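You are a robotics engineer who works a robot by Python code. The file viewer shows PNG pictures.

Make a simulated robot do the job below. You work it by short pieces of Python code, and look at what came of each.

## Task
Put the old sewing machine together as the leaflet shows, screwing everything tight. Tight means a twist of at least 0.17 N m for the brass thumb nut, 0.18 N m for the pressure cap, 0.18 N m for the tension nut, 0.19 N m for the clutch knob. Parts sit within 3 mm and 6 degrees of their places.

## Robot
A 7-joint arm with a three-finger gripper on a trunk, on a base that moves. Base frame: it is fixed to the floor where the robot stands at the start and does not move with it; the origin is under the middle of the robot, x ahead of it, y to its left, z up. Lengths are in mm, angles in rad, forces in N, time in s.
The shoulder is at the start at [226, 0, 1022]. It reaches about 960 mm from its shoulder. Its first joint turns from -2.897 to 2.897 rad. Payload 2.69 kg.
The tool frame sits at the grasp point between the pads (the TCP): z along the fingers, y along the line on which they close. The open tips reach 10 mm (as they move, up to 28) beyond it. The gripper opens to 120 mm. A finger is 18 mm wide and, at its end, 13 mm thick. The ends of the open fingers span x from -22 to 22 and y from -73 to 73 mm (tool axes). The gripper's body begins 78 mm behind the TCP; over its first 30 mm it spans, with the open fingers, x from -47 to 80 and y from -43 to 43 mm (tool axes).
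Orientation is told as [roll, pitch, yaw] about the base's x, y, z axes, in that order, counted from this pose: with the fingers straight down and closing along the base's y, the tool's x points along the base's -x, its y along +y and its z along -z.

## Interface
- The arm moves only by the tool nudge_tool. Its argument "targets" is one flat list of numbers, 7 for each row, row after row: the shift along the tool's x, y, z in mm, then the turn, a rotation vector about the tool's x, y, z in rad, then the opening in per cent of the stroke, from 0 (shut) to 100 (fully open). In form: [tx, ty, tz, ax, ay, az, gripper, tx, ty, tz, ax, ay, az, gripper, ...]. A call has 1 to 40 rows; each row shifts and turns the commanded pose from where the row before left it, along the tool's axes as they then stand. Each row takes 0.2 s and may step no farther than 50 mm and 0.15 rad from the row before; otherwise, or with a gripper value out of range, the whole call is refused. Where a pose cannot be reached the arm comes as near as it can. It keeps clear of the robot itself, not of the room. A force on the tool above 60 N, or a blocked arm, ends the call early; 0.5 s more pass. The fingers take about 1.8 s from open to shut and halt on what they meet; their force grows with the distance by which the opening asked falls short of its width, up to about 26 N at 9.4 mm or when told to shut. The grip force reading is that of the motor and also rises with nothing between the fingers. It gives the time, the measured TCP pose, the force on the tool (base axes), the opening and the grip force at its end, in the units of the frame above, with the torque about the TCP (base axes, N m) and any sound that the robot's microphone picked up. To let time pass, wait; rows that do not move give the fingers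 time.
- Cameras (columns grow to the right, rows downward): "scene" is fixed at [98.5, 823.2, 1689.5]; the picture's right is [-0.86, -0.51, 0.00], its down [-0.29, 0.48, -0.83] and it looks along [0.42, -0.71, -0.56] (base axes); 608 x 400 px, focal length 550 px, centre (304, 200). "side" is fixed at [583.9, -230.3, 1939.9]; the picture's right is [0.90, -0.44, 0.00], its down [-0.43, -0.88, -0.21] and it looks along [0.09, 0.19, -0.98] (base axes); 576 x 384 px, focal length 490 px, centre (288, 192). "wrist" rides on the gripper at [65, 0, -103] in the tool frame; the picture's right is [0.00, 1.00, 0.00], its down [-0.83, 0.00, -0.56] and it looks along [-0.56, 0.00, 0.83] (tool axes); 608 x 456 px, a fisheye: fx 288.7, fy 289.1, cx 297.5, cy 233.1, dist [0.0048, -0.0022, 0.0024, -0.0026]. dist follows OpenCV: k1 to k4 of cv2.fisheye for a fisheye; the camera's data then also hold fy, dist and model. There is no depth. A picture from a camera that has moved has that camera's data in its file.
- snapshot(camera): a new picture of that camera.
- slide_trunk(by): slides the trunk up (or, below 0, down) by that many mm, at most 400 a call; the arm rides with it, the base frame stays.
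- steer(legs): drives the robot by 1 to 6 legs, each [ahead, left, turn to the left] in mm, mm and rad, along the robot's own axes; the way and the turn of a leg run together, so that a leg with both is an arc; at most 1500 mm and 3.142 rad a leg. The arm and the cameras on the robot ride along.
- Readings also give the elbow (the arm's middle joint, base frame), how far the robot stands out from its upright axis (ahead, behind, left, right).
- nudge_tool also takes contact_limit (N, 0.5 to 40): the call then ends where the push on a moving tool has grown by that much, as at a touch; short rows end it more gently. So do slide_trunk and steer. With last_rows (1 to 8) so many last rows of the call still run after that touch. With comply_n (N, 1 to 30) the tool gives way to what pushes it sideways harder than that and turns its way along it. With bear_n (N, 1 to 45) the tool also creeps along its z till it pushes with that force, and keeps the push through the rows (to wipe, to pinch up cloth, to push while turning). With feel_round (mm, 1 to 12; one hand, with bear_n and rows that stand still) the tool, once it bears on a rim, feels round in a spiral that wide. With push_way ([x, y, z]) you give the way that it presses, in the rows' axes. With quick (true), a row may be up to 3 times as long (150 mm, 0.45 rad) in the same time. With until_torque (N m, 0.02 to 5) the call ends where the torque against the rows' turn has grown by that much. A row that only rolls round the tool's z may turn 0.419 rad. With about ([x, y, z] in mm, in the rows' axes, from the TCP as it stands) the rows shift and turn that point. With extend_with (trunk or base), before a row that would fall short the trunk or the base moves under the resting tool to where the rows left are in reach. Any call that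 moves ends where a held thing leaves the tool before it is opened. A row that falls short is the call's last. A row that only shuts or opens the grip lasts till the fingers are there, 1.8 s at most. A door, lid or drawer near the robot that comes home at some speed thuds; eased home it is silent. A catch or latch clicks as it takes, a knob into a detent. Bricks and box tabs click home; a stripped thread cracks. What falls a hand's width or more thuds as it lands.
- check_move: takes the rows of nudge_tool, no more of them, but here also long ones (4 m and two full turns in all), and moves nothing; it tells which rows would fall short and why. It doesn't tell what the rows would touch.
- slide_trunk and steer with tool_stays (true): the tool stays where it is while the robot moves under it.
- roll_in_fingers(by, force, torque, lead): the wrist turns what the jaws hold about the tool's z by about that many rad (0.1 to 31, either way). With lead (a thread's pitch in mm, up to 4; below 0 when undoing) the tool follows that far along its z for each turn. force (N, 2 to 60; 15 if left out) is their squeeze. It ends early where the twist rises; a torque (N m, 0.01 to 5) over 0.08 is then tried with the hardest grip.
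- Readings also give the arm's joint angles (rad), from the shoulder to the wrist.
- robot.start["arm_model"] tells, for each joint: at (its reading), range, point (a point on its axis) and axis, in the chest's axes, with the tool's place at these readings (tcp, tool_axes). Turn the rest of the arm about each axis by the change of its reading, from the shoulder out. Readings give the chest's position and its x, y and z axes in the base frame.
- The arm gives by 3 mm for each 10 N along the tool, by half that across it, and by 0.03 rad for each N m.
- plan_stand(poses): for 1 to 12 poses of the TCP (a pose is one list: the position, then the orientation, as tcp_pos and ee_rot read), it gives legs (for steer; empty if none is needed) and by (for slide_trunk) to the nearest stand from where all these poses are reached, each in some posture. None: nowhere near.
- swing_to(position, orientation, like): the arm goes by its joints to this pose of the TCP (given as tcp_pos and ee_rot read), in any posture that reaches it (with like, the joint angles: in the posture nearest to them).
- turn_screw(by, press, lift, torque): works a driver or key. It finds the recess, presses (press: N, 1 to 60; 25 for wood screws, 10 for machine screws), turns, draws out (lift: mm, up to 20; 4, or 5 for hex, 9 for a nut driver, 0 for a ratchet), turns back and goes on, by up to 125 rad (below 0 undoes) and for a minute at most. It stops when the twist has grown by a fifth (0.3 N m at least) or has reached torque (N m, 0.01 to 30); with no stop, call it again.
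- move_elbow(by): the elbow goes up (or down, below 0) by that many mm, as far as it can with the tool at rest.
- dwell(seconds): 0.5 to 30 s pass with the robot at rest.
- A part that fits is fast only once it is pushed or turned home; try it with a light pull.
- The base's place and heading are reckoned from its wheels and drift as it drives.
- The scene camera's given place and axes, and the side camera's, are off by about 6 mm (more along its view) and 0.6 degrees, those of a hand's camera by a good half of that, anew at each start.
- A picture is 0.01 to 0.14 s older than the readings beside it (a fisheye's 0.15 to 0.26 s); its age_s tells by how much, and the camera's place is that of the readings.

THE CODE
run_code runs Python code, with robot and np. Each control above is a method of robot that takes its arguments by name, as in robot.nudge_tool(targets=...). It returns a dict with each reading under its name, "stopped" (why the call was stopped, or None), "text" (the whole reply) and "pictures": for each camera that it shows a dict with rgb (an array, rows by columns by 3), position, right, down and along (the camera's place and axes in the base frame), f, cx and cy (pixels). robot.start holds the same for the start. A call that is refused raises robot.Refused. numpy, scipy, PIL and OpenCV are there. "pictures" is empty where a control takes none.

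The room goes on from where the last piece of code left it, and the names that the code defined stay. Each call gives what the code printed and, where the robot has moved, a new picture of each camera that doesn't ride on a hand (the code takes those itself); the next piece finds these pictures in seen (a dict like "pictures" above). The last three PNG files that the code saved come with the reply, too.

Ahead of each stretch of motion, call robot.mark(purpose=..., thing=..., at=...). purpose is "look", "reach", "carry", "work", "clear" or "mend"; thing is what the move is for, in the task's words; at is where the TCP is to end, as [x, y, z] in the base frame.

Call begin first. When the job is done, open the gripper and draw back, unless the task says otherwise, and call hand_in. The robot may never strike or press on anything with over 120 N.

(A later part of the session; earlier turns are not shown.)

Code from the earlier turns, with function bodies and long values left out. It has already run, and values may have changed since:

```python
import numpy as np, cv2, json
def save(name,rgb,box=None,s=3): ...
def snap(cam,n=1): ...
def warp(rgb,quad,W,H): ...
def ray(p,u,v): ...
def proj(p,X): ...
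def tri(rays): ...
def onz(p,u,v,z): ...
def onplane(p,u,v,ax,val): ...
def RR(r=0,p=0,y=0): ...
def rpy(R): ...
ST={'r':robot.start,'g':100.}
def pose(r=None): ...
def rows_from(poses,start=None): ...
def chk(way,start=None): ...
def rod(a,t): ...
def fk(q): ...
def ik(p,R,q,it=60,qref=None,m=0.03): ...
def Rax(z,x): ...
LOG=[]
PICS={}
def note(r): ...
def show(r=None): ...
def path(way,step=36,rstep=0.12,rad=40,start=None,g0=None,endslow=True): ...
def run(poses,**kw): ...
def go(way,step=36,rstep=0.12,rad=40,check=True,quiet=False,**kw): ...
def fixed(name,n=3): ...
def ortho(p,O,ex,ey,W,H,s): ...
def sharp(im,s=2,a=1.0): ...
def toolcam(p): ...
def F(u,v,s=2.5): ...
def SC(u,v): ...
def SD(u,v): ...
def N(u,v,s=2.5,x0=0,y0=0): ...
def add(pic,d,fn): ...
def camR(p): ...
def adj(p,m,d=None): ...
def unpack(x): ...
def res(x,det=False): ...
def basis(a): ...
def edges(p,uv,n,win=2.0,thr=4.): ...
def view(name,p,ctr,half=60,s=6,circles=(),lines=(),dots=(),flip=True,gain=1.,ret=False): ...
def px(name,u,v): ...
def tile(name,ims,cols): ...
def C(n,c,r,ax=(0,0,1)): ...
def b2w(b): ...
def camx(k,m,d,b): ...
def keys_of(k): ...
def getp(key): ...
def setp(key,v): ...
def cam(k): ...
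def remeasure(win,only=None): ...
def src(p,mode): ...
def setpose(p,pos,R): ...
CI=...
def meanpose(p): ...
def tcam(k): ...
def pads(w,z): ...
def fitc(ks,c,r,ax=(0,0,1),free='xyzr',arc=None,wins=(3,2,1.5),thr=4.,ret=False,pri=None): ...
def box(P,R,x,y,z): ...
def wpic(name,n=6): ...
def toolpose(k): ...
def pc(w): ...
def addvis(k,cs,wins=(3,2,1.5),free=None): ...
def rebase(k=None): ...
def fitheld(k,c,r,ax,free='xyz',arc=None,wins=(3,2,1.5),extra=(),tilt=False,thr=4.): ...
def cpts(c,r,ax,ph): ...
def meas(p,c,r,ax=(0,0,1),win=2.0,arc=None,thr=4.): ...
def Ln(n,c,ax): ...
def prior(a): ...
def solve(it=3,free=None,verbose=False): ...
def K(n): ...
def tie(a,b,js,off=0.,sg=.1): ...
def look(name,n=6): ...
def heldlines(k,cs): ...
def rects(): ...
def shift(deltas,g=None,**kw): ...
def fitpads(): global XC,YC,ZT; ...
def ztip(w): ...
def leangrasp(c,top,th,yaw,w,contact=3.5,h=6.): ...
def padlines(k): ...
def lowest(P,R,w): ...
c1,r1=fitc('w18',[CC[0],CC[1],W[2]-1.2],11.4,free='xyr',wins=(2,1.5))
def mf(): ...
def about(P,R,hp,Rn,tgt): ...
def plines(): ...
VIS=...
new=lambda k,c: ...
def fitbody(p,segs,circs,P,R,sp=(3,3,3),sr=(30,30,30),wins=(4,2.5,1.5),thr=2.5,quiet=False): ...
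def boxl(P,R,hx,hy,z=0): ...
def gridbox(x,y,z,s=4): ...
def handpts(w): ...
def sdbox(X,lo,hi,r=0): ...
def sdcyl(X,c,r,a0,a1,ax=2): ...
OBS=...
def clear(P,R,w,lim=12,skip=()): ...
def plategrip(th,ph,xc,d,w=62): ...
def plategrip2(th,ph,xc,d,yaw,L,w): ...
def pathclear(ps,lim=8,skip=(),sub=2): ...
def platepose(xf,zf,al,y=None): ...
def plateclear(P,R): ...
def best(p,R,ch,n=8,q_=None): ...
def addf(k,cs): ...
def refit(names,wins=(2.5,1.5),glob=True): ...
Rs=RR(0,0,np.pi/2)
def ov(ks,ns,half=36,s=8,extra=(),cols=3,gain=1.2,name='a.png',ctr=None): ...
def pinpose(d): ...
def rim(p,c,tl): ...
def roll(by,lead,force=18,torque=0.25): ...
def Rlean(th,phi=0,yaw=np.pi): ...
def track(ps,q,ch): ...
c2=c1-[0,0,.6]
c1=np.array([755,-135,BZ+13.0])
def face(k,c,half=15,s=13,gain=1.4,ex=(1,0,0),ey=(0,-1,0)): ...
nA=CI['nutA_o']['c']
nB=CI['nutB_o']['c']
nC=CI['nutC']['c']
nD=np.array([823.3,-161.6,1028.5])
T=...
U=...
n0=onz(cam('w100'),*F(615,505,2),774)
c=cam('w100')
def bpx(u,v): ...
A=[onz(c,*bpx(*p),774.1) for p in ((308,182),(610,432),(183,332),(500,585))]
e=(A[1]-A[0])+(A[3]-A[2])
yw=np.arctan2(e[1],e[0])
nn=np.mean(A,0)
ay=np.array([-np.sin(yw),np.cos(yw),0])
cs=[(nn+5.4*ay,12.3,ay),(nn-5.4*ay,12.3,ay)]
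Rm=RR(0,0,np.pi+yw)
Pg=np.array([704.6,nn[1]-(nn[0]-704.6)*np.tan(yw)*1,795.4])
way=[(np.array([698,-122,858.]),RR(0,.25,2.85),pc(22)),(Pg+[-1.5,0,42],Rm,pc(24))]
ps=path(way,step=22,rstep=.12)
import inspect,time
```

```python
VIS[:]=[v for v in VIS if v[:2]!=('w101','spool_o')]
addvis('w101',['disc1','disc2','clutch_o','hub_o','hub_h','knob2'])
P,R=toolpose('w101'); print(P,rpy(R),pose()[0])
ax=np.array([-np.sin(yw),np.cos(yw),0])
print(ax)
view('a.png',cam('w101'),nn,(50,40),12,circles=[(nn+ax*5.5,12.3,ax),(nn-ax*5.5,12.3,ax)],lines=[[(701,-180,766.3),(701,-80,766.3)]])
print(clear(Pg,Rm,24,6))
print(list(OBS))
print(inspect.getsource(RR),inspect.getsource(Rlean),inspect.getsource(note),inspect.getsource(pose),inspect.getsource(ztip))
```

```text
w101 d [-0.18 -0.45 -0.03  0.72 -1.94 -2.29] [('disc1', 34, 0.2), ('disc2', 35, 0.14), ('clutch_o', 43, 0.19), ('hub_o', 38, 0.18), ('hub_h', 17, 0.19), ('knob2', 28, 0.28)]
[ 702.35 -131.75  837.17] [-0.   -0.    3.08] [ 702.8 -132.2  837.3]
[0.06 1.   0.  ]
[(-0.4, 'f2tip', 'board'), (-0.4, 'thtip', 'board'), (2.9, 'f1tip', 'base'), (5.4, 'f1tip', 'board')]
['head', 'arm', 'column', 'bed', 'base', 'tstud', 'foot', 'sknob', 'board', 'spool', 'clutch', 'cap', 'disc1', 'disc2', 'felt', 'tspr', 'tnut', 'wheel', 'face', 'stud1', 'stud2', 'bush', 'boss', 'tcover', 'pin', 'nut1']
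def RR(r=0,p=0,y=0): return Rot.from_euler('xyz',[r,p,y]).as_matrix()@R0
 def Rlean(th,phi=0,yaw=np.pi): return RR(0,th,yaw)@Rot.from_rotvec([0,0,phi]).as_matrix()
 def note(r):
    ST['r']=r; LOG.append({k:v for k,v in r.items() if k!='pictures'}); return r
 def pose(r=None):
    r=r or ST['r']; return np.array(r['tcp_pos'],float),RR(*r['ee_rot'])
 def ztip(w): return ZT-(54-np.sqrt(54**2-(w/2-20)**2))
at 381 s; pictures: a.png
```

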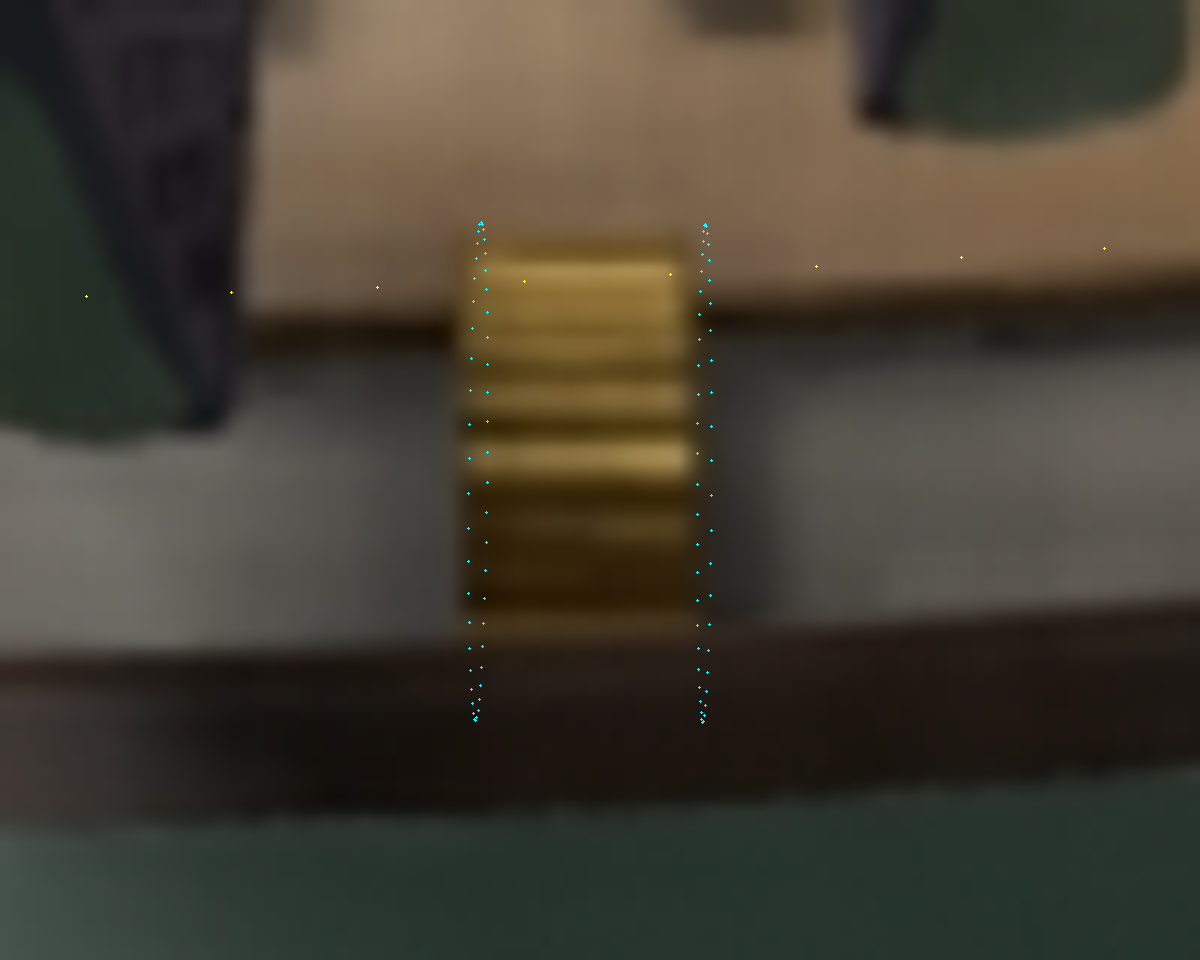

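```python
nn=np.array([715.3,-131.6,774.1])
Pg=np.array([704.7,-131.0,795.4])
rebase('w101')
robot.mark(purpose='mend',thing='brass thumb nut',at=Pg.tolist())
r=go([(Pg+[0,0,22],Rm,ST['g']),(Pg,Rm,ST['g'])],step=14,contact_limit=3)
look('w102'); 
addvis('w102',['disc1','disc2','clutch_o','hub_o','hub_h'])
P,R=toolpose('w102'); print(P,rpy(R),mf())
view('a.png',cam('w102'),nn,(90,70),7,circles=[(nn+ax*5.5,12.3,ax),(nn-ax*5.5,12.3,ax)],gain=1.3)
```

```text
t 383.5 tcp [703.8, -130.5, 803.9] rot [-0.002, -0.003, 3.082] F [-0.1, 0.3, 0.2] T [-0.02, -0.01, -0.01] w 23.6 gf 0.1 stop stopped in row 5: the force on the tool changed by as much as was asked; the commanded pose now lies on the row's line, as far along as the tool got
   q [-0.646, 1.639, 1.578, 1.822, 1.504, 1.55, -1.115] elb [533.5, 187.6, 1044.3] chest [125.2, -0.0, 1020.6]
    ["joints allow a turn about the tool's z of: [4.014, -1.92]", "stopped in row 5: the force on the tool changed by as much as was asked; the commanded pose now lies on the row's line, as far along as the tool got"]
   err [0. 0. 0.] [0. 0. 0.]
w102 d [ 0.17 -0.3  -0.54 -0.36 -2.07 -1.86] [('disc1', 35, 0.25), ('disc2', 36, 0.17), ('clutch_o', 42, 0.12), ('hub_o', 33, 0.14), ('hub_h', 17, 0.23)]
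[ 703.86 -130.5   802.98] [-0.   -0.    3.08] [-0.13  0.35  0.5 ]
at 384 s; pictures: scene, side, a.png
```

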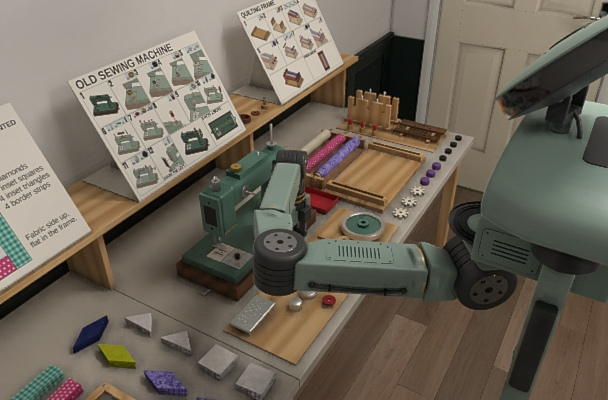

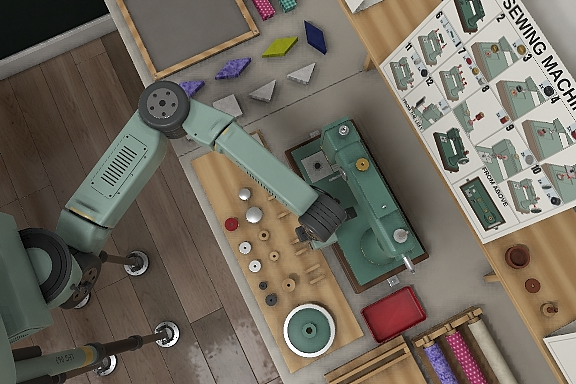

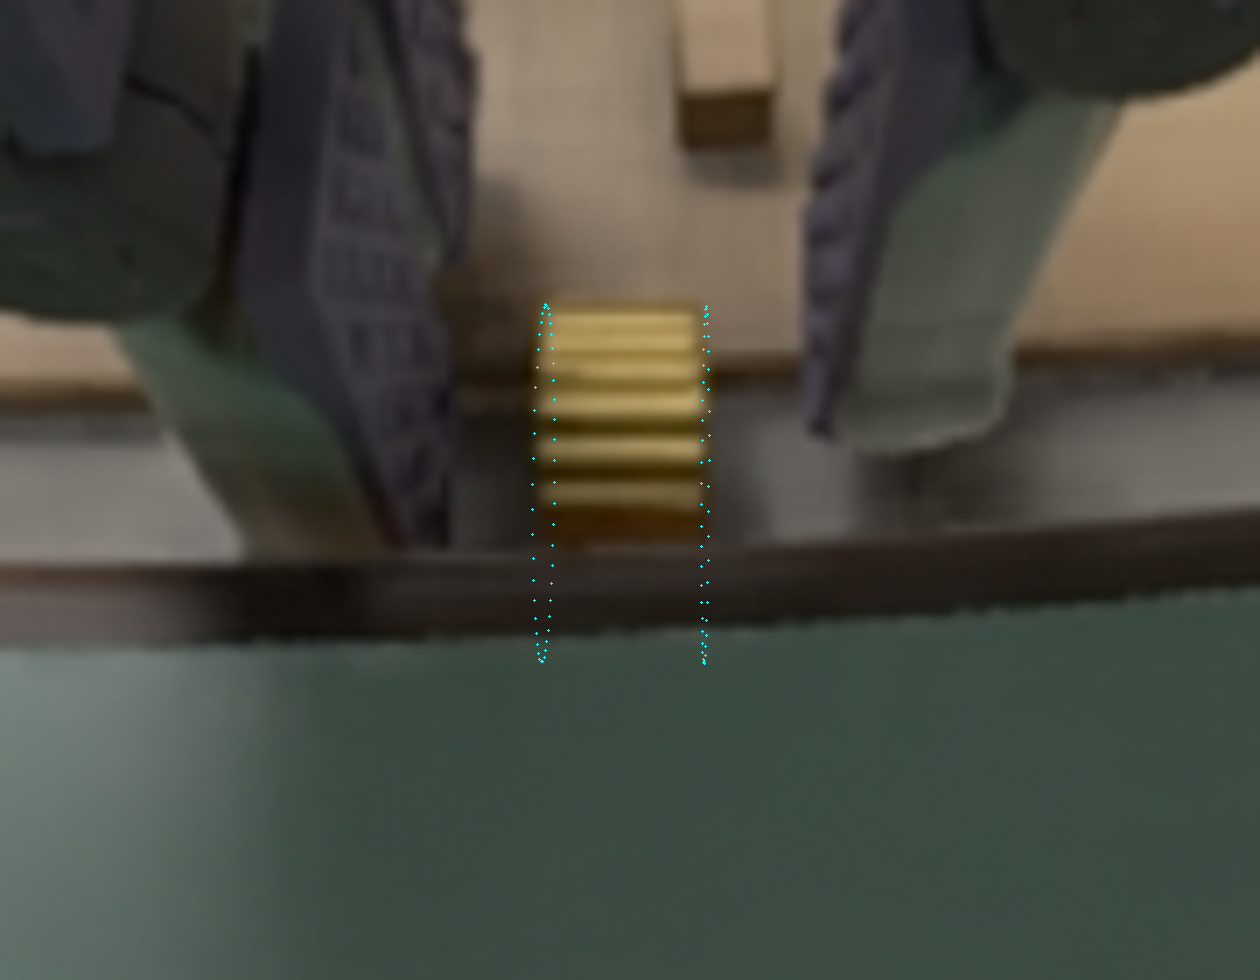

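```python
rebase('w102')
d=Pg-ST['cmd'][0]; print(d)
d[0]=0.3
r=shift([d*0.4,d*0.35,d*0.25],contact_limit=3)
look('w103'); addvis('w103',['disc1','disc2','clutch_o','hub_o','hub_h'])
P,R=toolpose('w103'); print(P,rpy(R),mf())
view('a.png',cam('w103'),nn,(90,70),7,circles=[(nn+ax*5.5,12.3,ax),(nn-ax*5.5,12.3,ax)],gain=1.3)
```

```text
[ 0.84 -0.5  -7.58]
t 385.0 tcp [703.7, -130.4, 803.9] rot [-0.002, -0.003, 3.082] F [0.2, 0.1, 0.8] T [-0.04, -0.02, 0.02] w 23.6 gf 0.1 stop stopped in row 2: the force on the tool changed by as much as was asked; the commanded pose now lies on the row's line, as far along as the tool got
   q [-0.646, 1.639, 1.578, 1.822, 1.504, 1.548, -1.115] elb [533.5, 187.6, 1044.3] chest [125.2, -0.0, 1020.5]
    ["joints allow a turn about the tool's z of: [4.014, -1.92]", "stopped in row 2: the force on the tool changed by as much as was asked; the commanded pose now lies on the row's line, as far along as the tool got"]
w103 d [-0.79 -0.93  0.05 -0.81 -0.86 -1.44] [('disc1', 35, 0.26), ('disc2', 36, 0.15), ('clutch_o', 41, 0.12), ('hub_o', 33, 0.17), ('hub_h', 17, 0.21)]
[ 703.84 -130.29  802.9 ] [-0.   -0.    3.08] [-0.04  0.07  0.27]
at 385 s; pictures: scene, side, a.png
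```

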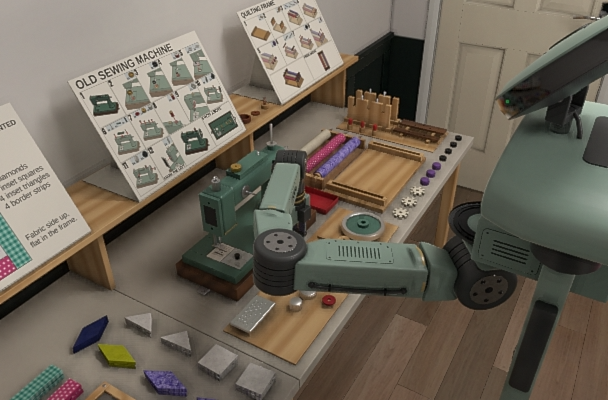

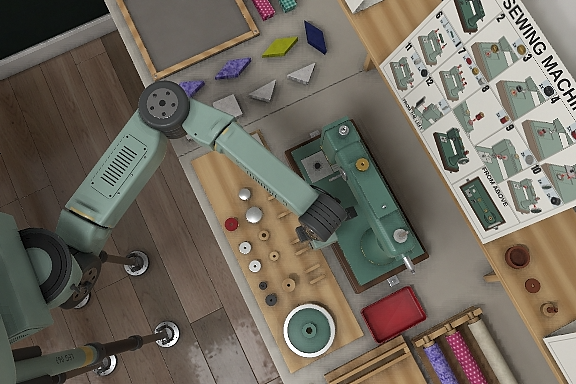

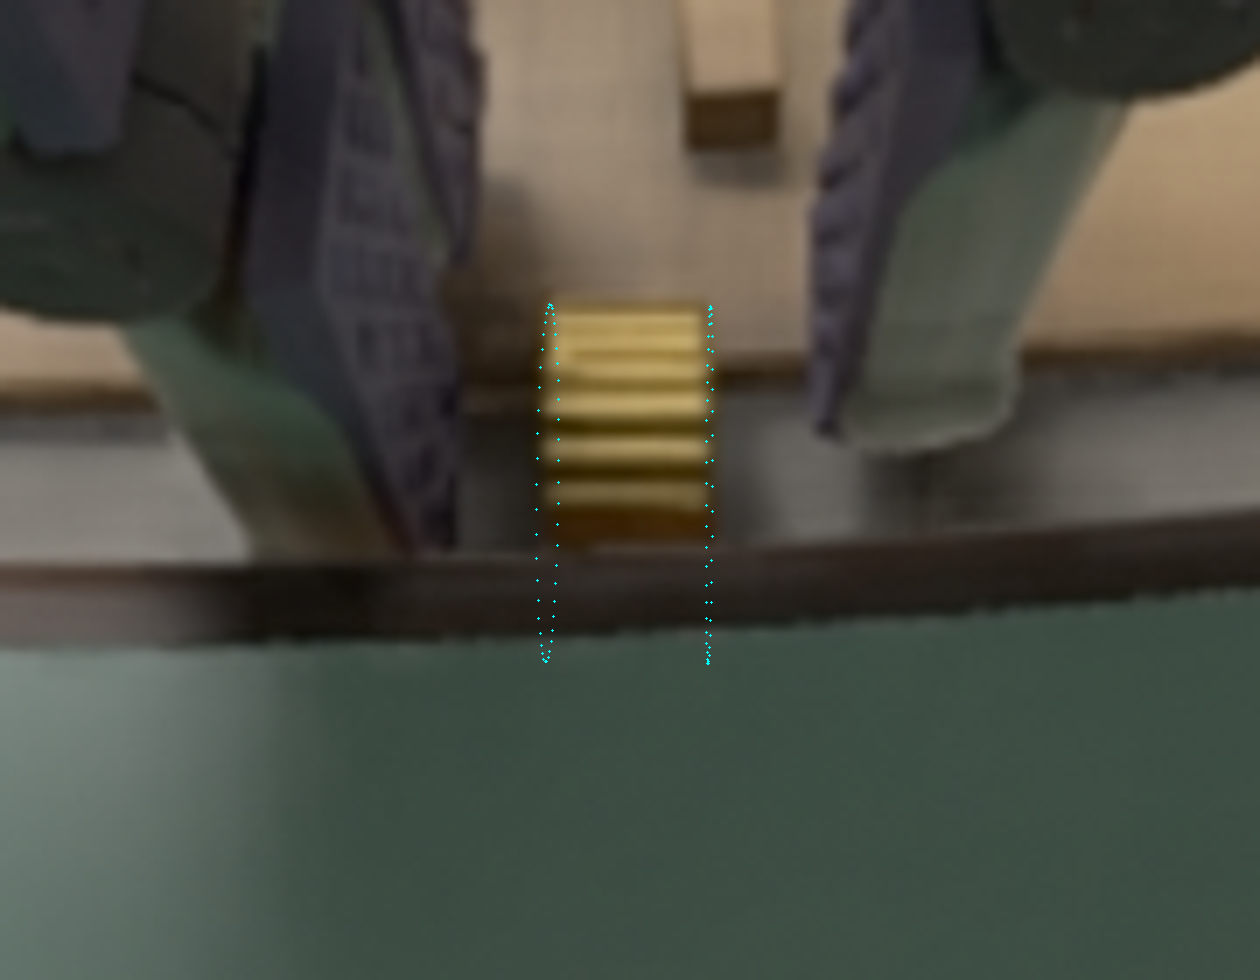

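```python
rebase('w103')
P=ST['cmd'][0]
r=shift([(0.9,-0.6,0.7,10),(0,0,0,0),(0,0,0,0),(0,0,0,0)])
r=shift([(0,0,3),(0,0,4),(0,0,2)])
r=note(robot.dwell(seconds=1.5)); show(r)
look('w104'); addvis('w104',['disc1','disc2','clutch_o','hub_o','hub_h'])
P,R=toolpose('w104'); print(P,rpy(R),mf())
n2=nn+[0,0,9]
view('a.png',cam('w104'),n2,(90,70),7,circles=[(n2+ax*5.5,12.3,ax),(n2-ax*5.5,12.3,ax)],gain=1.3)
```

```text
t 386.7 tcp [705.3, -129.8, 803.1] rot [-0.002, -0.003, 3.082] F [-0.6, -0.3, -1.4] T [0.0, 0.0, 0.02] w 11.1 gf 25.9 stop None
   q [-0.644, 1.639, 1.58, 1.819, 1.504, 1.548, -1.114] elb [532.5, 189.0, 1045.2] chest [125.2, -0.0, 1020.6]
    ['mean force: [0.25, -0.19, 0.09]', "joints allow a turn about the tool's z of: [4.014, -1.92]"]
t 387.6 tcp [705.8, -130.6, 811.7] rot [-0.002, -0.003, 3.082] F [-0.8, -0.3, -0.6] T [-0.02, 0.01, 0.0] w 11.1 gf 26.0 stop None
   q [-0.642, 1.651, 1.566, 1.815, 1.491, 1.559, -1.112] elb [535.5, 186.4, 1050.7] chest [125.2, -0.0, 1020.6]
    ["joints allow a turn about the tool's z of: [4.014, -1.92]"]
t 389.1 tcp [705.9, -130.6, 811.7] rot [-0.002, -0.003, 3.082] F [-0.6, 0.0, -0.5] T [0.01, -0.04, -0.02] w 11.1 gf 25.9 stop None
   q [-0.642, 1.649, 1.566, 1.815, 1.491, 1.559, -1.112] elb [535.5, 186.4, 1050.7] chest [125.2, -0.0, 1020.6]
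    ['mean force: [-0.06, 0.32, -0.49]']
w104 d [-0.06 -0.59 -0.29 -0.66 -0.25 -0.97] [('disc1', 32, 0.16), ('disc2', 36, 0.14), ('clutch_o', 49, 0.1), ('hub_o', 39, 0.16), ('hub_h', 17, 0.24)]
[ 705.39 -130.83  811.44] [-0.   -0.    3.08] [-0.18 -0.06 -0.6 ]
at 390 s; pictures: scene, side, a.png
```

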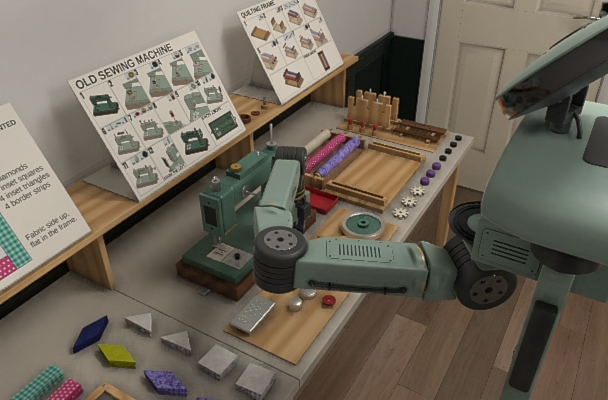

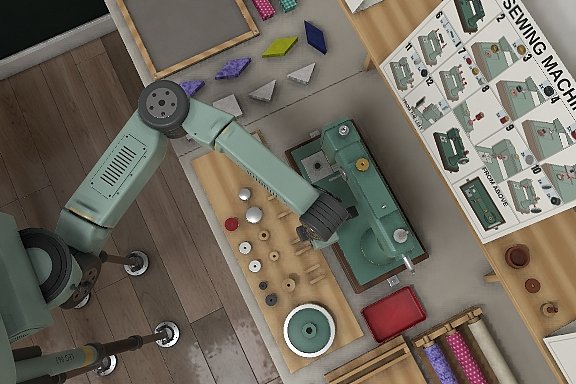

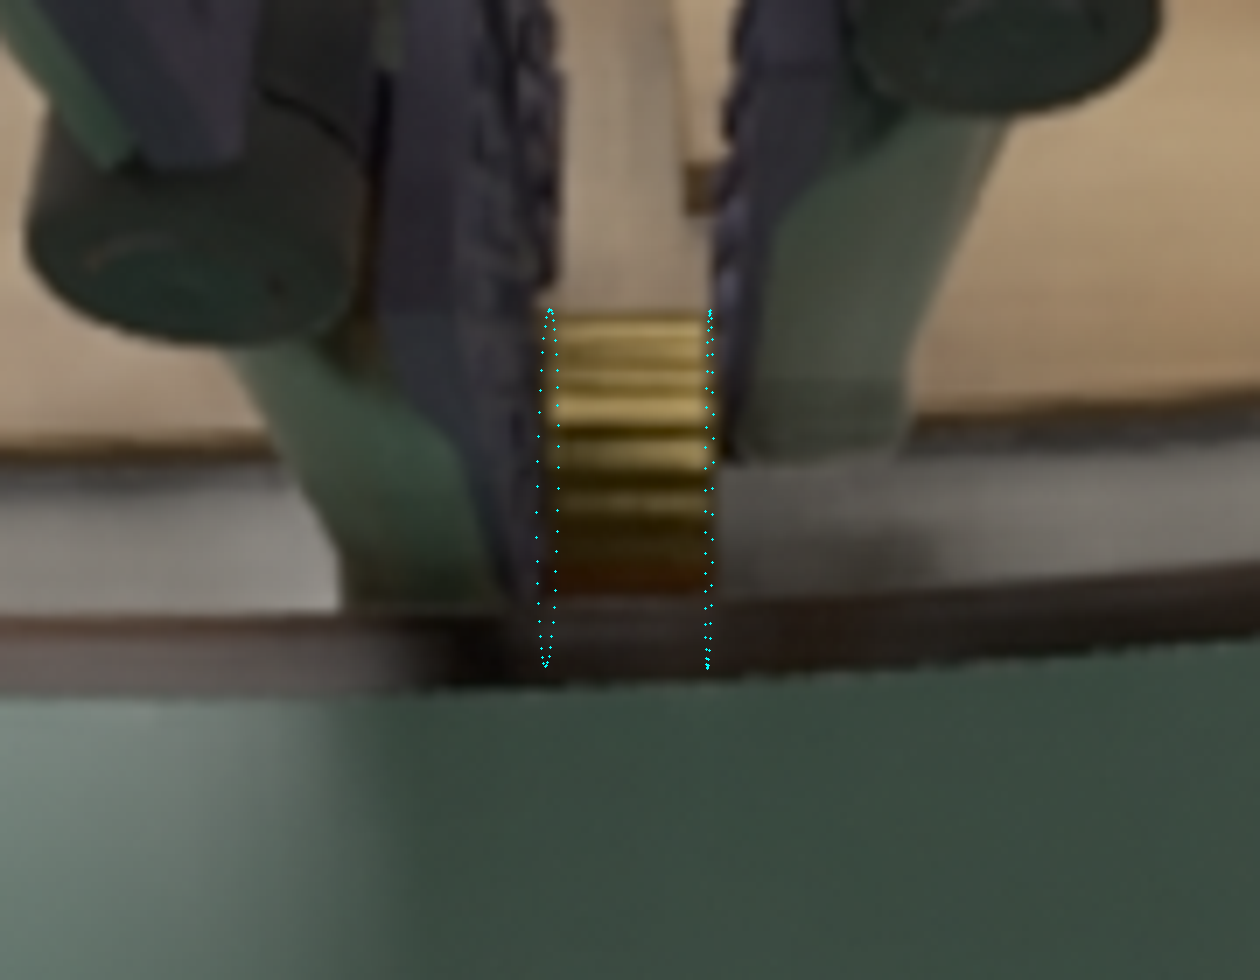

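```python
rebase('w104')
P,R=ST['cmd']
nt=R.T@(nn+[0,0,8.2]-P); print('nut in tool',nt)
def at(npos,Rr): return np.array(npos,float)-Rr@nt
Ra=RR(0,0,2.85)
way=[(at((708,-100,785),Ra),Ra,0),(at((645,-87,783),Rs),Rs,0)]
ps=path(way,step=26,rstep=0.12,rad=20)
print(len(ps),pathclear(ps,4))
print(np.array([p+Q@nt for p,Q,g in ps]))
print(robot.check_move(targets=rows_from(ps))['text'])
```

```text
nut in tool [10.02  0.19 29.11]
14 [(0, (2.5, 'f1tip', 'base')), (0, (3.5, 'f1tip', 'base'))]
[[ 713.28 -122.62  783.07]
 [ 709.42 -107.04  784.39]
 [ 704.67  -99.67  784.87]
 [ 699.2   -98.76  784.7 ]
 [ 693.59  -97.91  784.51]
 [ 687.86  -96.98  784.33]
 [ 682.03  -95.95  784.14]
 [ 676.11  -94.81  783.95]
 [ 670.11  -93.55  783.77]
 [ 664.04  -92.16  783.58]
 [ 657.93  -90.64  783.39]
 [ 651.78  -88.99  783.21]
 [ 647.16  -87.65  783.07]
 [ 645.    -87.    783.  ]]
every row is in reach
at 390 s; pictures: scene, side
```

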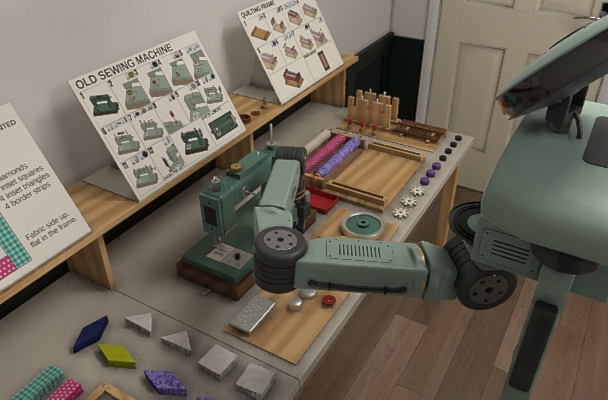

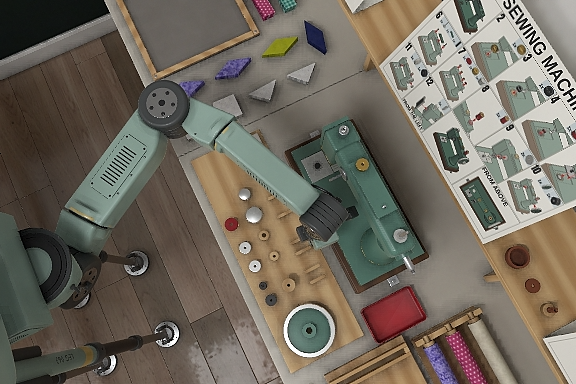

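```python
way=[(at((707,-100,787),Ra),Ra,0),(at((645,-87,785),Rs),Rs,0)]
robot.mark(purpose='mend',thing='brass thumb nut',at=at((645,-87,778.6),Rs).tolist())
r=go(way,step=26,rstep=0.12,rad=20)
if not r['stopped'] and r['gripper_width']>9:
    r=shift([(0,0,-3),(0,0,-2),(0,0,-1.5),(0,0,-1.5),(0,0,-1.5)],contact_limit=2.5)
look('w105'); print(mf())
save('a.png',PICS['w105']['rgb'][::-1,::-1],s=2.5)
```

```text
t 392.8 tcp [645.6, -77.7, 815.2] rot [-0.002, 0.006, 1.576] F [-0.2, 0.5, -0.3] T [-0.01, 0.01, -0.03] w 11.1 gf 25.6 stop None
   q [-0.859, 1.628, 1.513, 2.073, 1.491, 1.587, 0.347] elb [487.4, 248.9, 1038.9] chest [126.9, 0.3, 1016.8]
    ["joints allow a turn about the tool's z of: [2.618, -3.316]"]
   err [ 0.41 -0.72  1.09] [-5.99 -2.02  5.21]
t 394.1 tcp [646.2, -77.0, 809.0] rot [-0.001, 0.005, 1.577] F [-0.2, 0.9, 0.4] T [0.0, -0.01, 0.01] w 11.1 gf 25.9 stop stopped in row 4: the force on the tool changed by as much as was asked; the commanded pose now lies on the row's line, as far along as the tool got
   q [-0.86, 1.623, 1.524, 2.075, 1.501, 1.58, 0.347] elb [486.6, 249.7, 1035.2] chest [126.9, 0.3, 1016.8]
    ["joints allow a turn about the tool's z of: [2.618, -3.491]", "stopped in row 4: the force on the tool changed by as much as was asked; the commanded pose now lies on the row's line, as far along as the tool got"]
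[-0.09 -0.11  0.27]
at 395 s; pictures: scene, side, a.png
```

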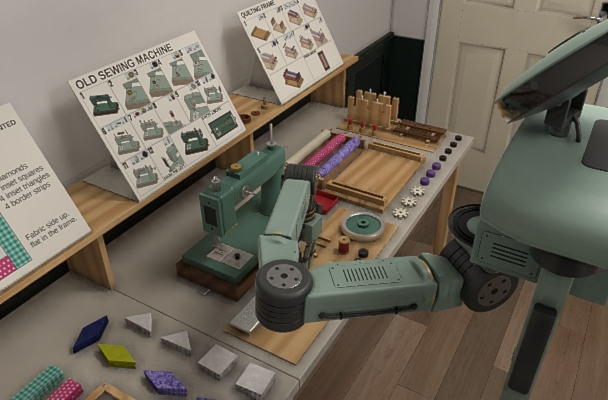

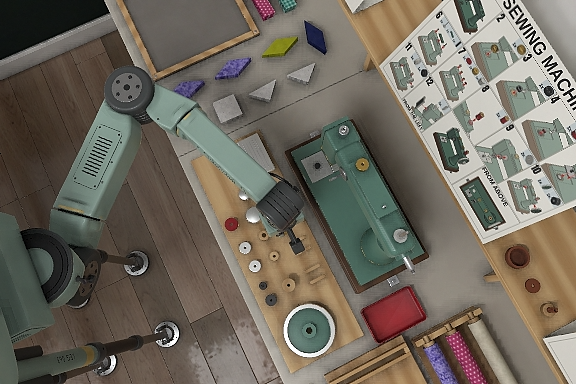

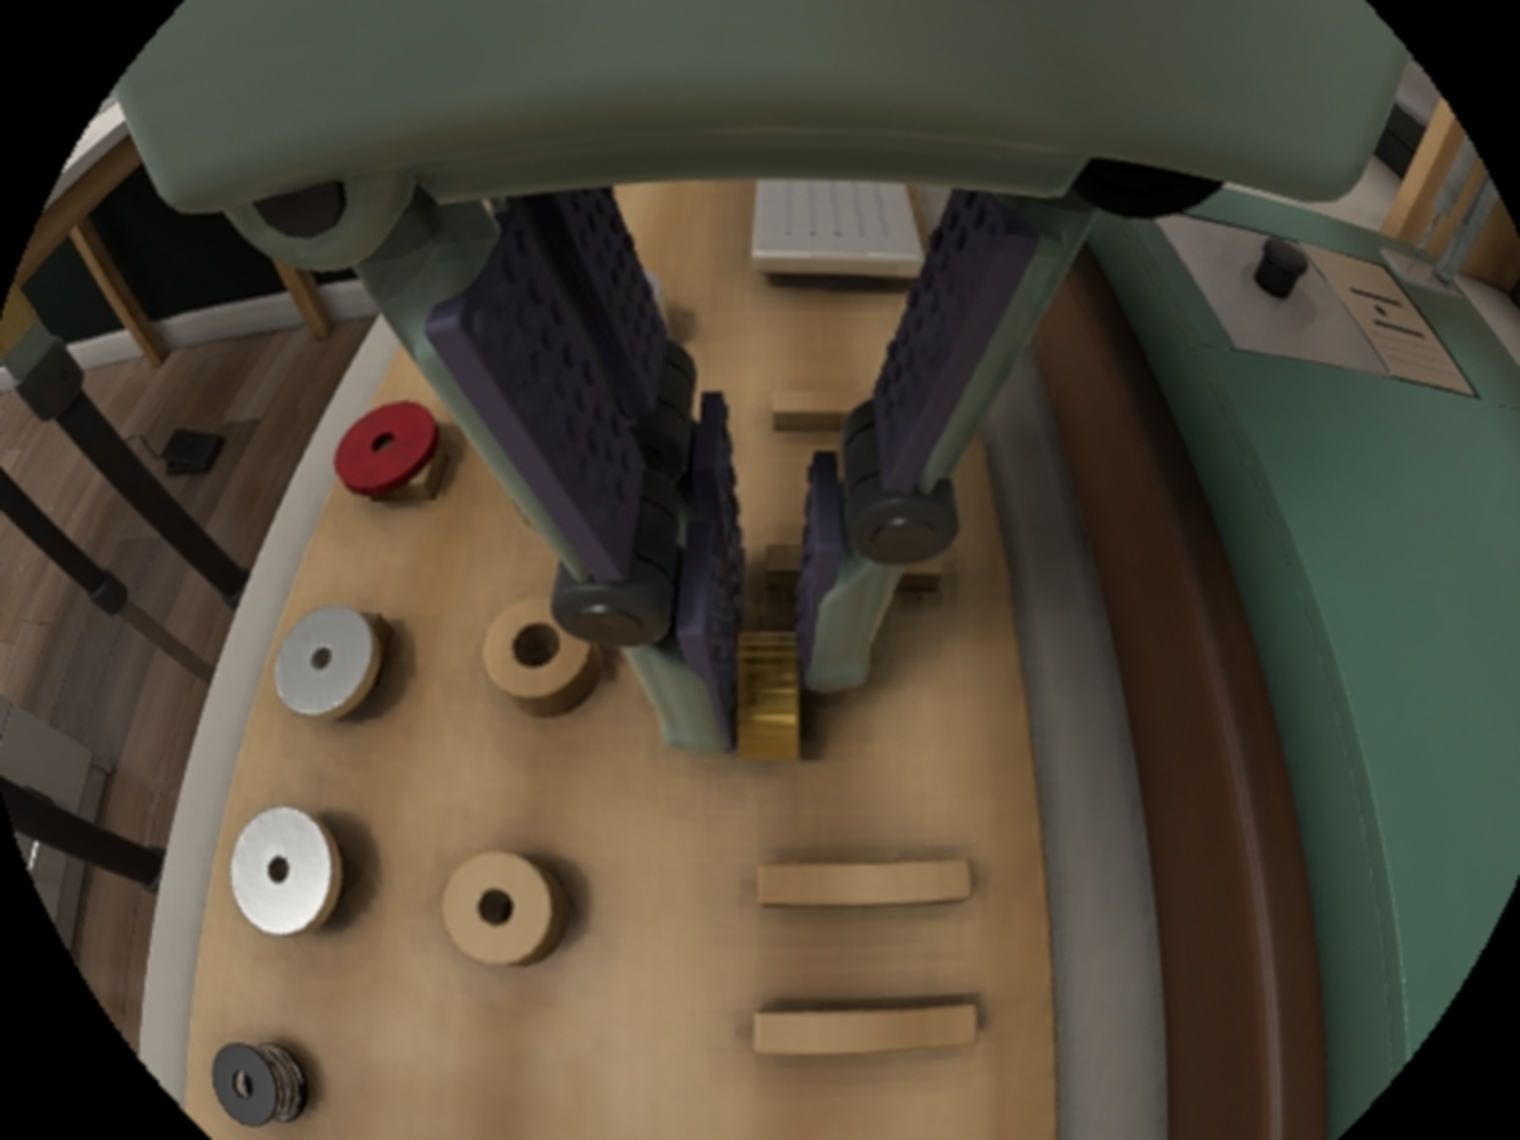

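```python
addvis('w105',['disc1','disc2','felt']); P,R=toolpose('w105'); print(P,rpy(R)); rebase('w105'); ST['cmd']=(ST['cmd'][0],ST['cmd'][1])
ns=P+R@nt; print('nut',ns)
g=pc(38)
robot.mark(purpose='mend',thing='brass thumb nut',at=(P+[26,-10,5.5]).tolist())
r=shift([(0,0,0,pc(22)),(0,0,0,g),(2,-3,2,g),(5,-5,3,g),(5,-2,0.5,g),(4,0,0,g),(3.5,0,0,g),(3.5,0,0,g),(3.5,0,0,g)])
look('w106'); print(mf())
save('a.png',PICS['w106']['rgb'][::-1,::-1],s=2.5)
```

```text
w105 d [-0.15 -0.12 -0.03 -1.63  0.53  0.91] [('disc1', 61, 0.16), ('disc2', 67, 0.17), ('felt', 54, 0.07)]
[645.72 -77.01 808.78] [-0.    0.01  1.58]
nut [645.61 -87.24 779.74]
t 397.2 tcp [671.7, -86.9, 814.0] rot [0.001, 0.005, 1.577] F [-0.3, -0.9, -1.6] T [-0.02, -0.03, -0.02] w 38.3 gf 0.1 stop None
   q [-0.803, 1.63, 1.522, 1.976, 1.496, 1.585, 0.387] elb [500.0, 231.6, 1038.3] chest [126.9, 0.3, 1016.8]
    ["joints allow a turn about the tool's z of: [2.618, -3.491]"]
[ 0.12 -0.06  0.16]
at 398 s; pictures: scene, side, a.png
```

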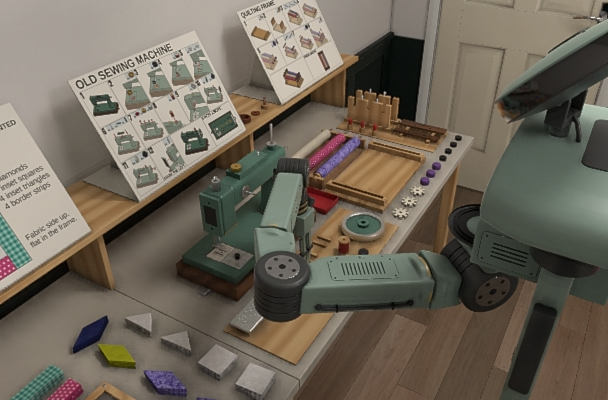

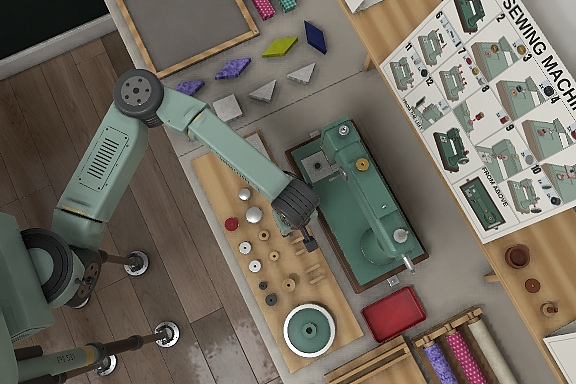

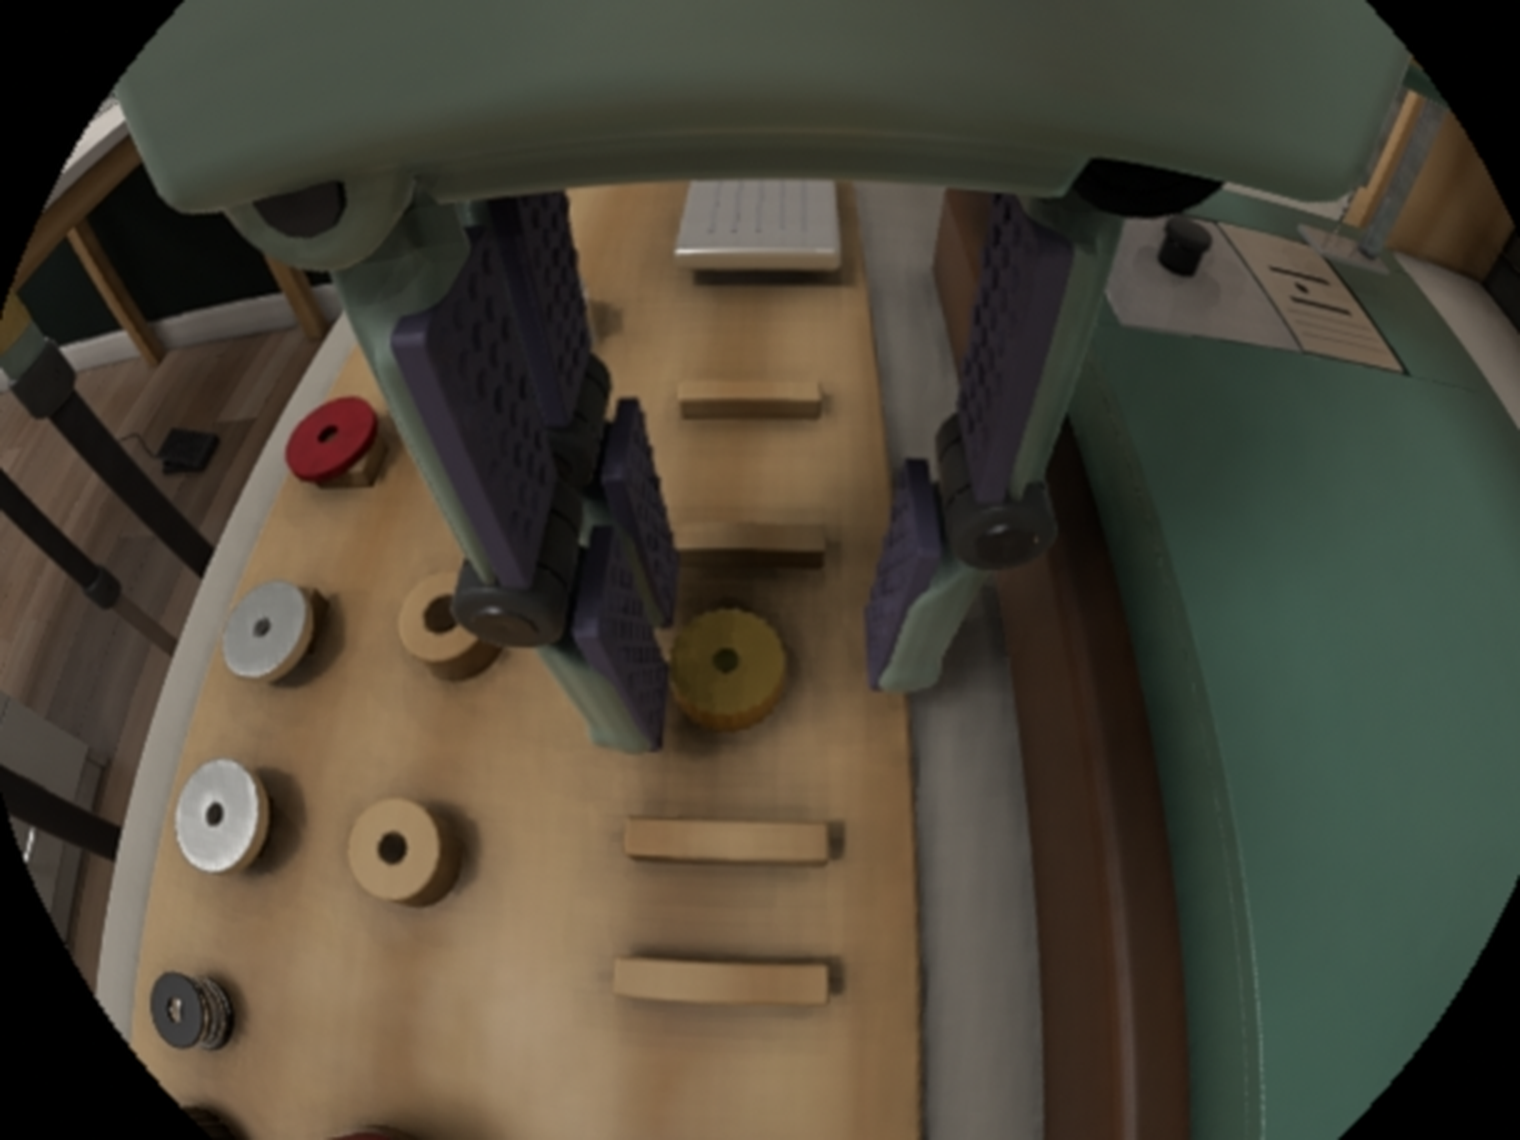

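```python
addvis('w106',['disc1','disc2','felt']); P,R=toolpose('w106'); print(P,rpy(R))
c0=onz(cam('w106'),F(726,660),778.0); print(c0)
c1,r1=fitc('w106',c0,2.8,free='xyr',thr=2.5)
c2,r2=fitc('w106',c0,12.2,free='xyr',thr=2.5)
view('a.png',cam('w106'),c1,45,12,circles=[(c1,r1),(c2,r2),(c2-[0,0,11],r2)],gain=1.4)
for l in LOG:
    if l.get('grasp_force',0)>5 and 22<l['gripper_width']<27: print(l['time_s'],l['tcp_pos'],l['gripper_width'],l['grasp_force'],l['force'],(l['stopped'] or '')[:50])
```

```text
w106 d [ 0.52  0.47 -0.4  -1.03 -0.01  0.57] [('disc1', 52, 0.18), ('disc2', 58, 0.18), ('felt', 48, 0.1)]
[672.12 -85.98 813.29] [-0.    0.01  1.58]
Traceback (most recent call last):
  File "code163", line 2, in <module>
    c0=onz(cam('w106'),F(726,660),778.0); print(c0)
TypeError: onz() missing 1 required positional argument: 'z'
at 398 s; pictures: none, as the robot has not moved
```

```python
c0=onz(cam('w106'),*F(726,660),778.0); print(c0)
c1,r1=fitc('w106',c0,2.8,free='xyr',thr=2.5)
c2,r2=fitc('w106',c0,12.2,free='xyr',thr=2.5)
view('a.png',cam('w106'),c1,45,12,circles=[(c1,r1),(c2,r2),(c2-[0,0,11],r2)],gain=1.4)
for l in LOG:
    if l.get('grasp_force',0)>5 and 22<l['gripper_width']<27: print(l['time_s'],l['tcp_pos'],l['gripper_width'],l['grasp_force'],l['force'],(l['stopped'] or '')[:50])
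```

```text
[663.12 -85.12 778.  ]
  circle [663.1 -85.2 778. ] r 2.73 n 15 mad 0.12
  circle [663.14 -85.17 778.  ] r 12.12 n 64 mad 0.20
162.4 [607.3, 91.6, 797.7] 23.6 15.0 [-0.5, -0.6, 0.1] 
162.9 [607.3, 91.6, 797.7] 23.6 15.0 [-0.2, -0.4, 0.1] 
176.6 [705.0, 13.6, 795.5] 24.9 23.2 [0.7, 0.4, -0.9] 
177.1 [705.0, 13.6, 795.5] 24.9 23.5 [-0.9, -0.3, 0.0] 
179.8 [572.0, 89.9, 807.6] 24.9 23.4 [-0.4, 0.4, 0.0] 
180.9 [570.2, 88.8, 802.6] 24.9 23.3 [-0.1, -0.2, -1.0] 
181.4 [570.3, 88.7, 802.6] 24.9 23.0 [-1.5, -0.9, 0.0] 
186.6 [569.6, 89.2, 795.4] 23.1 22.9 [0.6, 0.3, -0.8] 
187.1 [569.6, 89.2, 795.4] 23.1 23.0 [0.3, -0.2, 0.0] 
191.6 [822.5, -160.2, 1061.7] 23.1 22.8 [0.4, 0.2, -0.1] 
192.1 [822.3, -160.2, 1061.9] 23.1 22.9 [0.2, 0.5, 0.0] 
192.8 [824.2, -161.4, 1054.5] 23.1 23.0 [0.4, 0.5, -0.3] 
193.3 [824.3, -161.2, 1054.8] 23.1 23.4 [0.5, -0.4, -0.5] 
195.1 [824.5, -161.7, 1047.8] 23.1 23.1 [0.8, 0.5, 1.9] 
195.6 [824.5, -161.7, 1047.8] 23.1 23.1 [1.0, 0.3, 1.6] 
231.2 [824.3, -162.1, 1047.7] 23.8 18.5 [-0.4, -0.2, 0.4] 
232.5 [824.1, -162.1, 1051.8] 23.8 15.1 [0.9, -0.7, -0.3] 
233.0 [824.2, -162.1, 1051.8] 23.8 15.3 [-0.5, -0.3, -0.3] 
233.7 [824.4, -162.4, 1057.1] 23.8 15.5 [-0.6, 0.1, -0.6] 
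234.2 [824.2, -162.7, 1057.2] 23.8 15.5 [0.1, -0.1, 0.0] 
238.3 [824.2, -162.0, 1047.6] 23.8 15.5 [0.2, 0.3, 0.1] stopped in row 18: the force on the tool changed b
238.8 [824.2, -162.0, 1047.6] 23.8 15.3 [0.6, 0.9, -0.3] 
245.6 [589.9, 138.5, 795.9] 23.9 23.3 [0.7, -1.3, -0.3] 
246.1 [589.9, 138.5, 795.9] 23.9 23.9 [-0.4, -0.3, 0.2] 
250.3 [824.3, -71.5, 1060.0] 23.9 23.5 [0.0, -0.1, 0.0] 
250.8 [824.1, -71.2, 1060.3] 23.9 23.5 [0.1, -0.5, -0.8] 
251.6 [824.8, -72.1, 1055.7] 23.9 23.7 [-0.7, 0.4, -0.2] 
252.1 [824.7, -72.2, 1055.8] 23.9 23.5 [0.1, -0.7, -0.4] 
254.1 [823.1, -71.7, 1051.6] 23.9 23.7 [-0.7, 0.1, -0.1] stopped in row 7: the force on the tool changed by
254.6 [823.1, -71.7, 1051.6] 23.9 23.5 [0.6, 0.6, -0.7] 
255.9 [823.0, -71.7, 1051.6] 23.9 23.5 [0.4, 0.3, 4.7] 
256.4 [823.0, -71.7, 1051.6] 23.9 23.2 [1.8, 0.2, 4.1] 
360.4 [829.5, -166.0, 1047.8] 23.9 19.2 [0.7, 0.6, 0.0] 
360.9 [829.5, -166.1, 1047.8] 23.9 18.7 [1.4, 0.6, 0.3] 
361.8 [828.8, -168.0, 1058.0] 23.9 18.9 [-0.1, -0.2, -1.1] 
365.7 [740.3, -122.3, 854.1] 23.9 18.7 [0.4, -0.3, -0.2] 
366.2 [740.2, -122.2, 854.3] 23.9 18.7 [0.0, 0.8, -0.1] 
368.4 [740.3, -119.1, 846.0] 23.9 18.5 [-0.4, -0.8, 1.5] stopped in row 8: the force on the tool changed by
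368.9 [740.3, -119.1, 846.0] 23.9 18.5 [0.6, -1.1, 1.0] 
374.6 [751.1, -132.0, 854.4] 24.8 20.7 [0.4, -0.5, -0.2] 
375.1 [751.1, -132.0, 854.4] 24.8 20.9 [-0.5, -0.4, -0.3]
at 398 s; pictures: a.png
```

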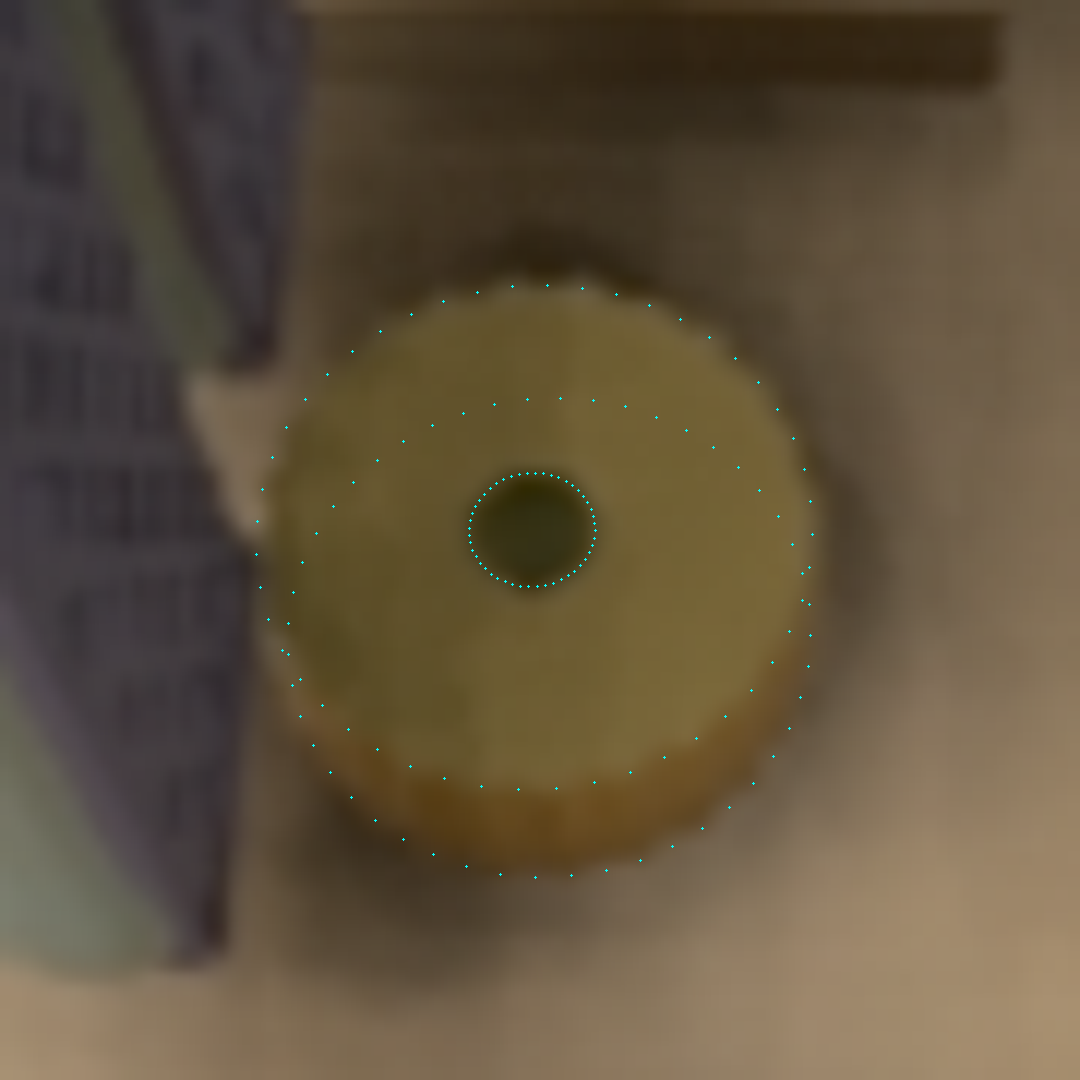

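```python
rebase('w106')
Pg=np.array([663.1,-85.2,0])-Rs@np.array([-0.4,0.4,0]); Pg[2]=795.6
robot.mark(purpose='mend',thing='brass thumb nut',at=Pg.tolist())
r=go([(Pg+[0,0,11],Rs,ST['g']),(Pg,Rs,ST['g'])],step=9,rad=6,contact_limit=3)
r=shift([(0,0,0,0)]*3)
r=shift([(0,0,2),(0,0,3)])
r=note(robot.dwell(seconds=1.5)); show(r)
look('w107'); 
hc,ha,cs=fitheld('w107',(-0.4,0.4,18.0),2.75,(0,0,1),free='xz',extra=[(0,12.15,None)],thr=2.5)
view('a.png',tcam('w107'),hc,50,10,circles=cs+[(hc+[0,0,11],12.15,(0,0,1))],gain=1.4)
```

```text
t 399.1 tcp [663.7, -86.9, 795.3] rot [0.003, 0.0, 1.568] F [0.0, 0.3, -0.8] T [0.0, -0.01, 0.01] w 38.3 gf 0.3 stop None
   q [-0.808, 1.613, 1.557, 2.007, 1.524, 1.567, 0.374] elb [499.2, 235.9, 1033.4] chest [126.9, 0.3, 1016.8]
    ["joints allow a turn about the tool's z of: [2.618, -3.316]"]
   err [ 0.2 -1.3 -0.3] [ 0.   3.  -2.8]
t 400.4 tcp [663.7, -86.9, 795.1] rot [0.003, 0.0, 1.568] F [-0.7, -0.1, 0.3] T [0.0, 0.0, -0.02] w 24.1 gf 26.2 stop None
   q [-0.808, 1.613, 1.557, 2.007, 1.525, 1.567, 0.374] elb [499.2, 235.9, 1033.4] chest [126.9, 0.3, 1016.8]
    ['mean force: [-0.1, 0.01, 0.01]', "joints allow a turn about the tool's z of: [2.618, -3.316]"]
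t 401.0 tcp [664.3, -87.5, 801.3] rot [0.003, 0.0, 1.568] F [-0.3, 0.7, -0.8] T [0.02, 0.03, -0.02] w 24.1 gf 25.6 stop None
   q [-0.805, 1.62, 1.546, 2.004, 1.513, 1.574, 0.374] elb [502.3, 235.4, 1033.8] chest [126.9, 0.3, 1016.8]
    ["joints allow a turn about the tool's z of: [2.618, -3.316]"]
t 402.5 tcp [664.4, -87.5, 801.1] rot [0.003, 0.0, 1.568] F [0.7, -0.7, 0.1] T [0.04, -0.01, -0.01] w 24.1 gf 26.0 stop None
   q [-0.805, 1.62, 1.548, 2.004, 1.513, 1.574, 0.374] elb [502.3, 235.4, 1033.8] chest [126.9, 0.3, 1016.8]
    ['mean force: [-0.32, 0.05, -0.35]']
  held [-1.55  0.4  17.98] r 2.75 axis [  0.   0. 100.] n 86 mad 0.39
at 403 s; pictures: scene, side, a.png
```

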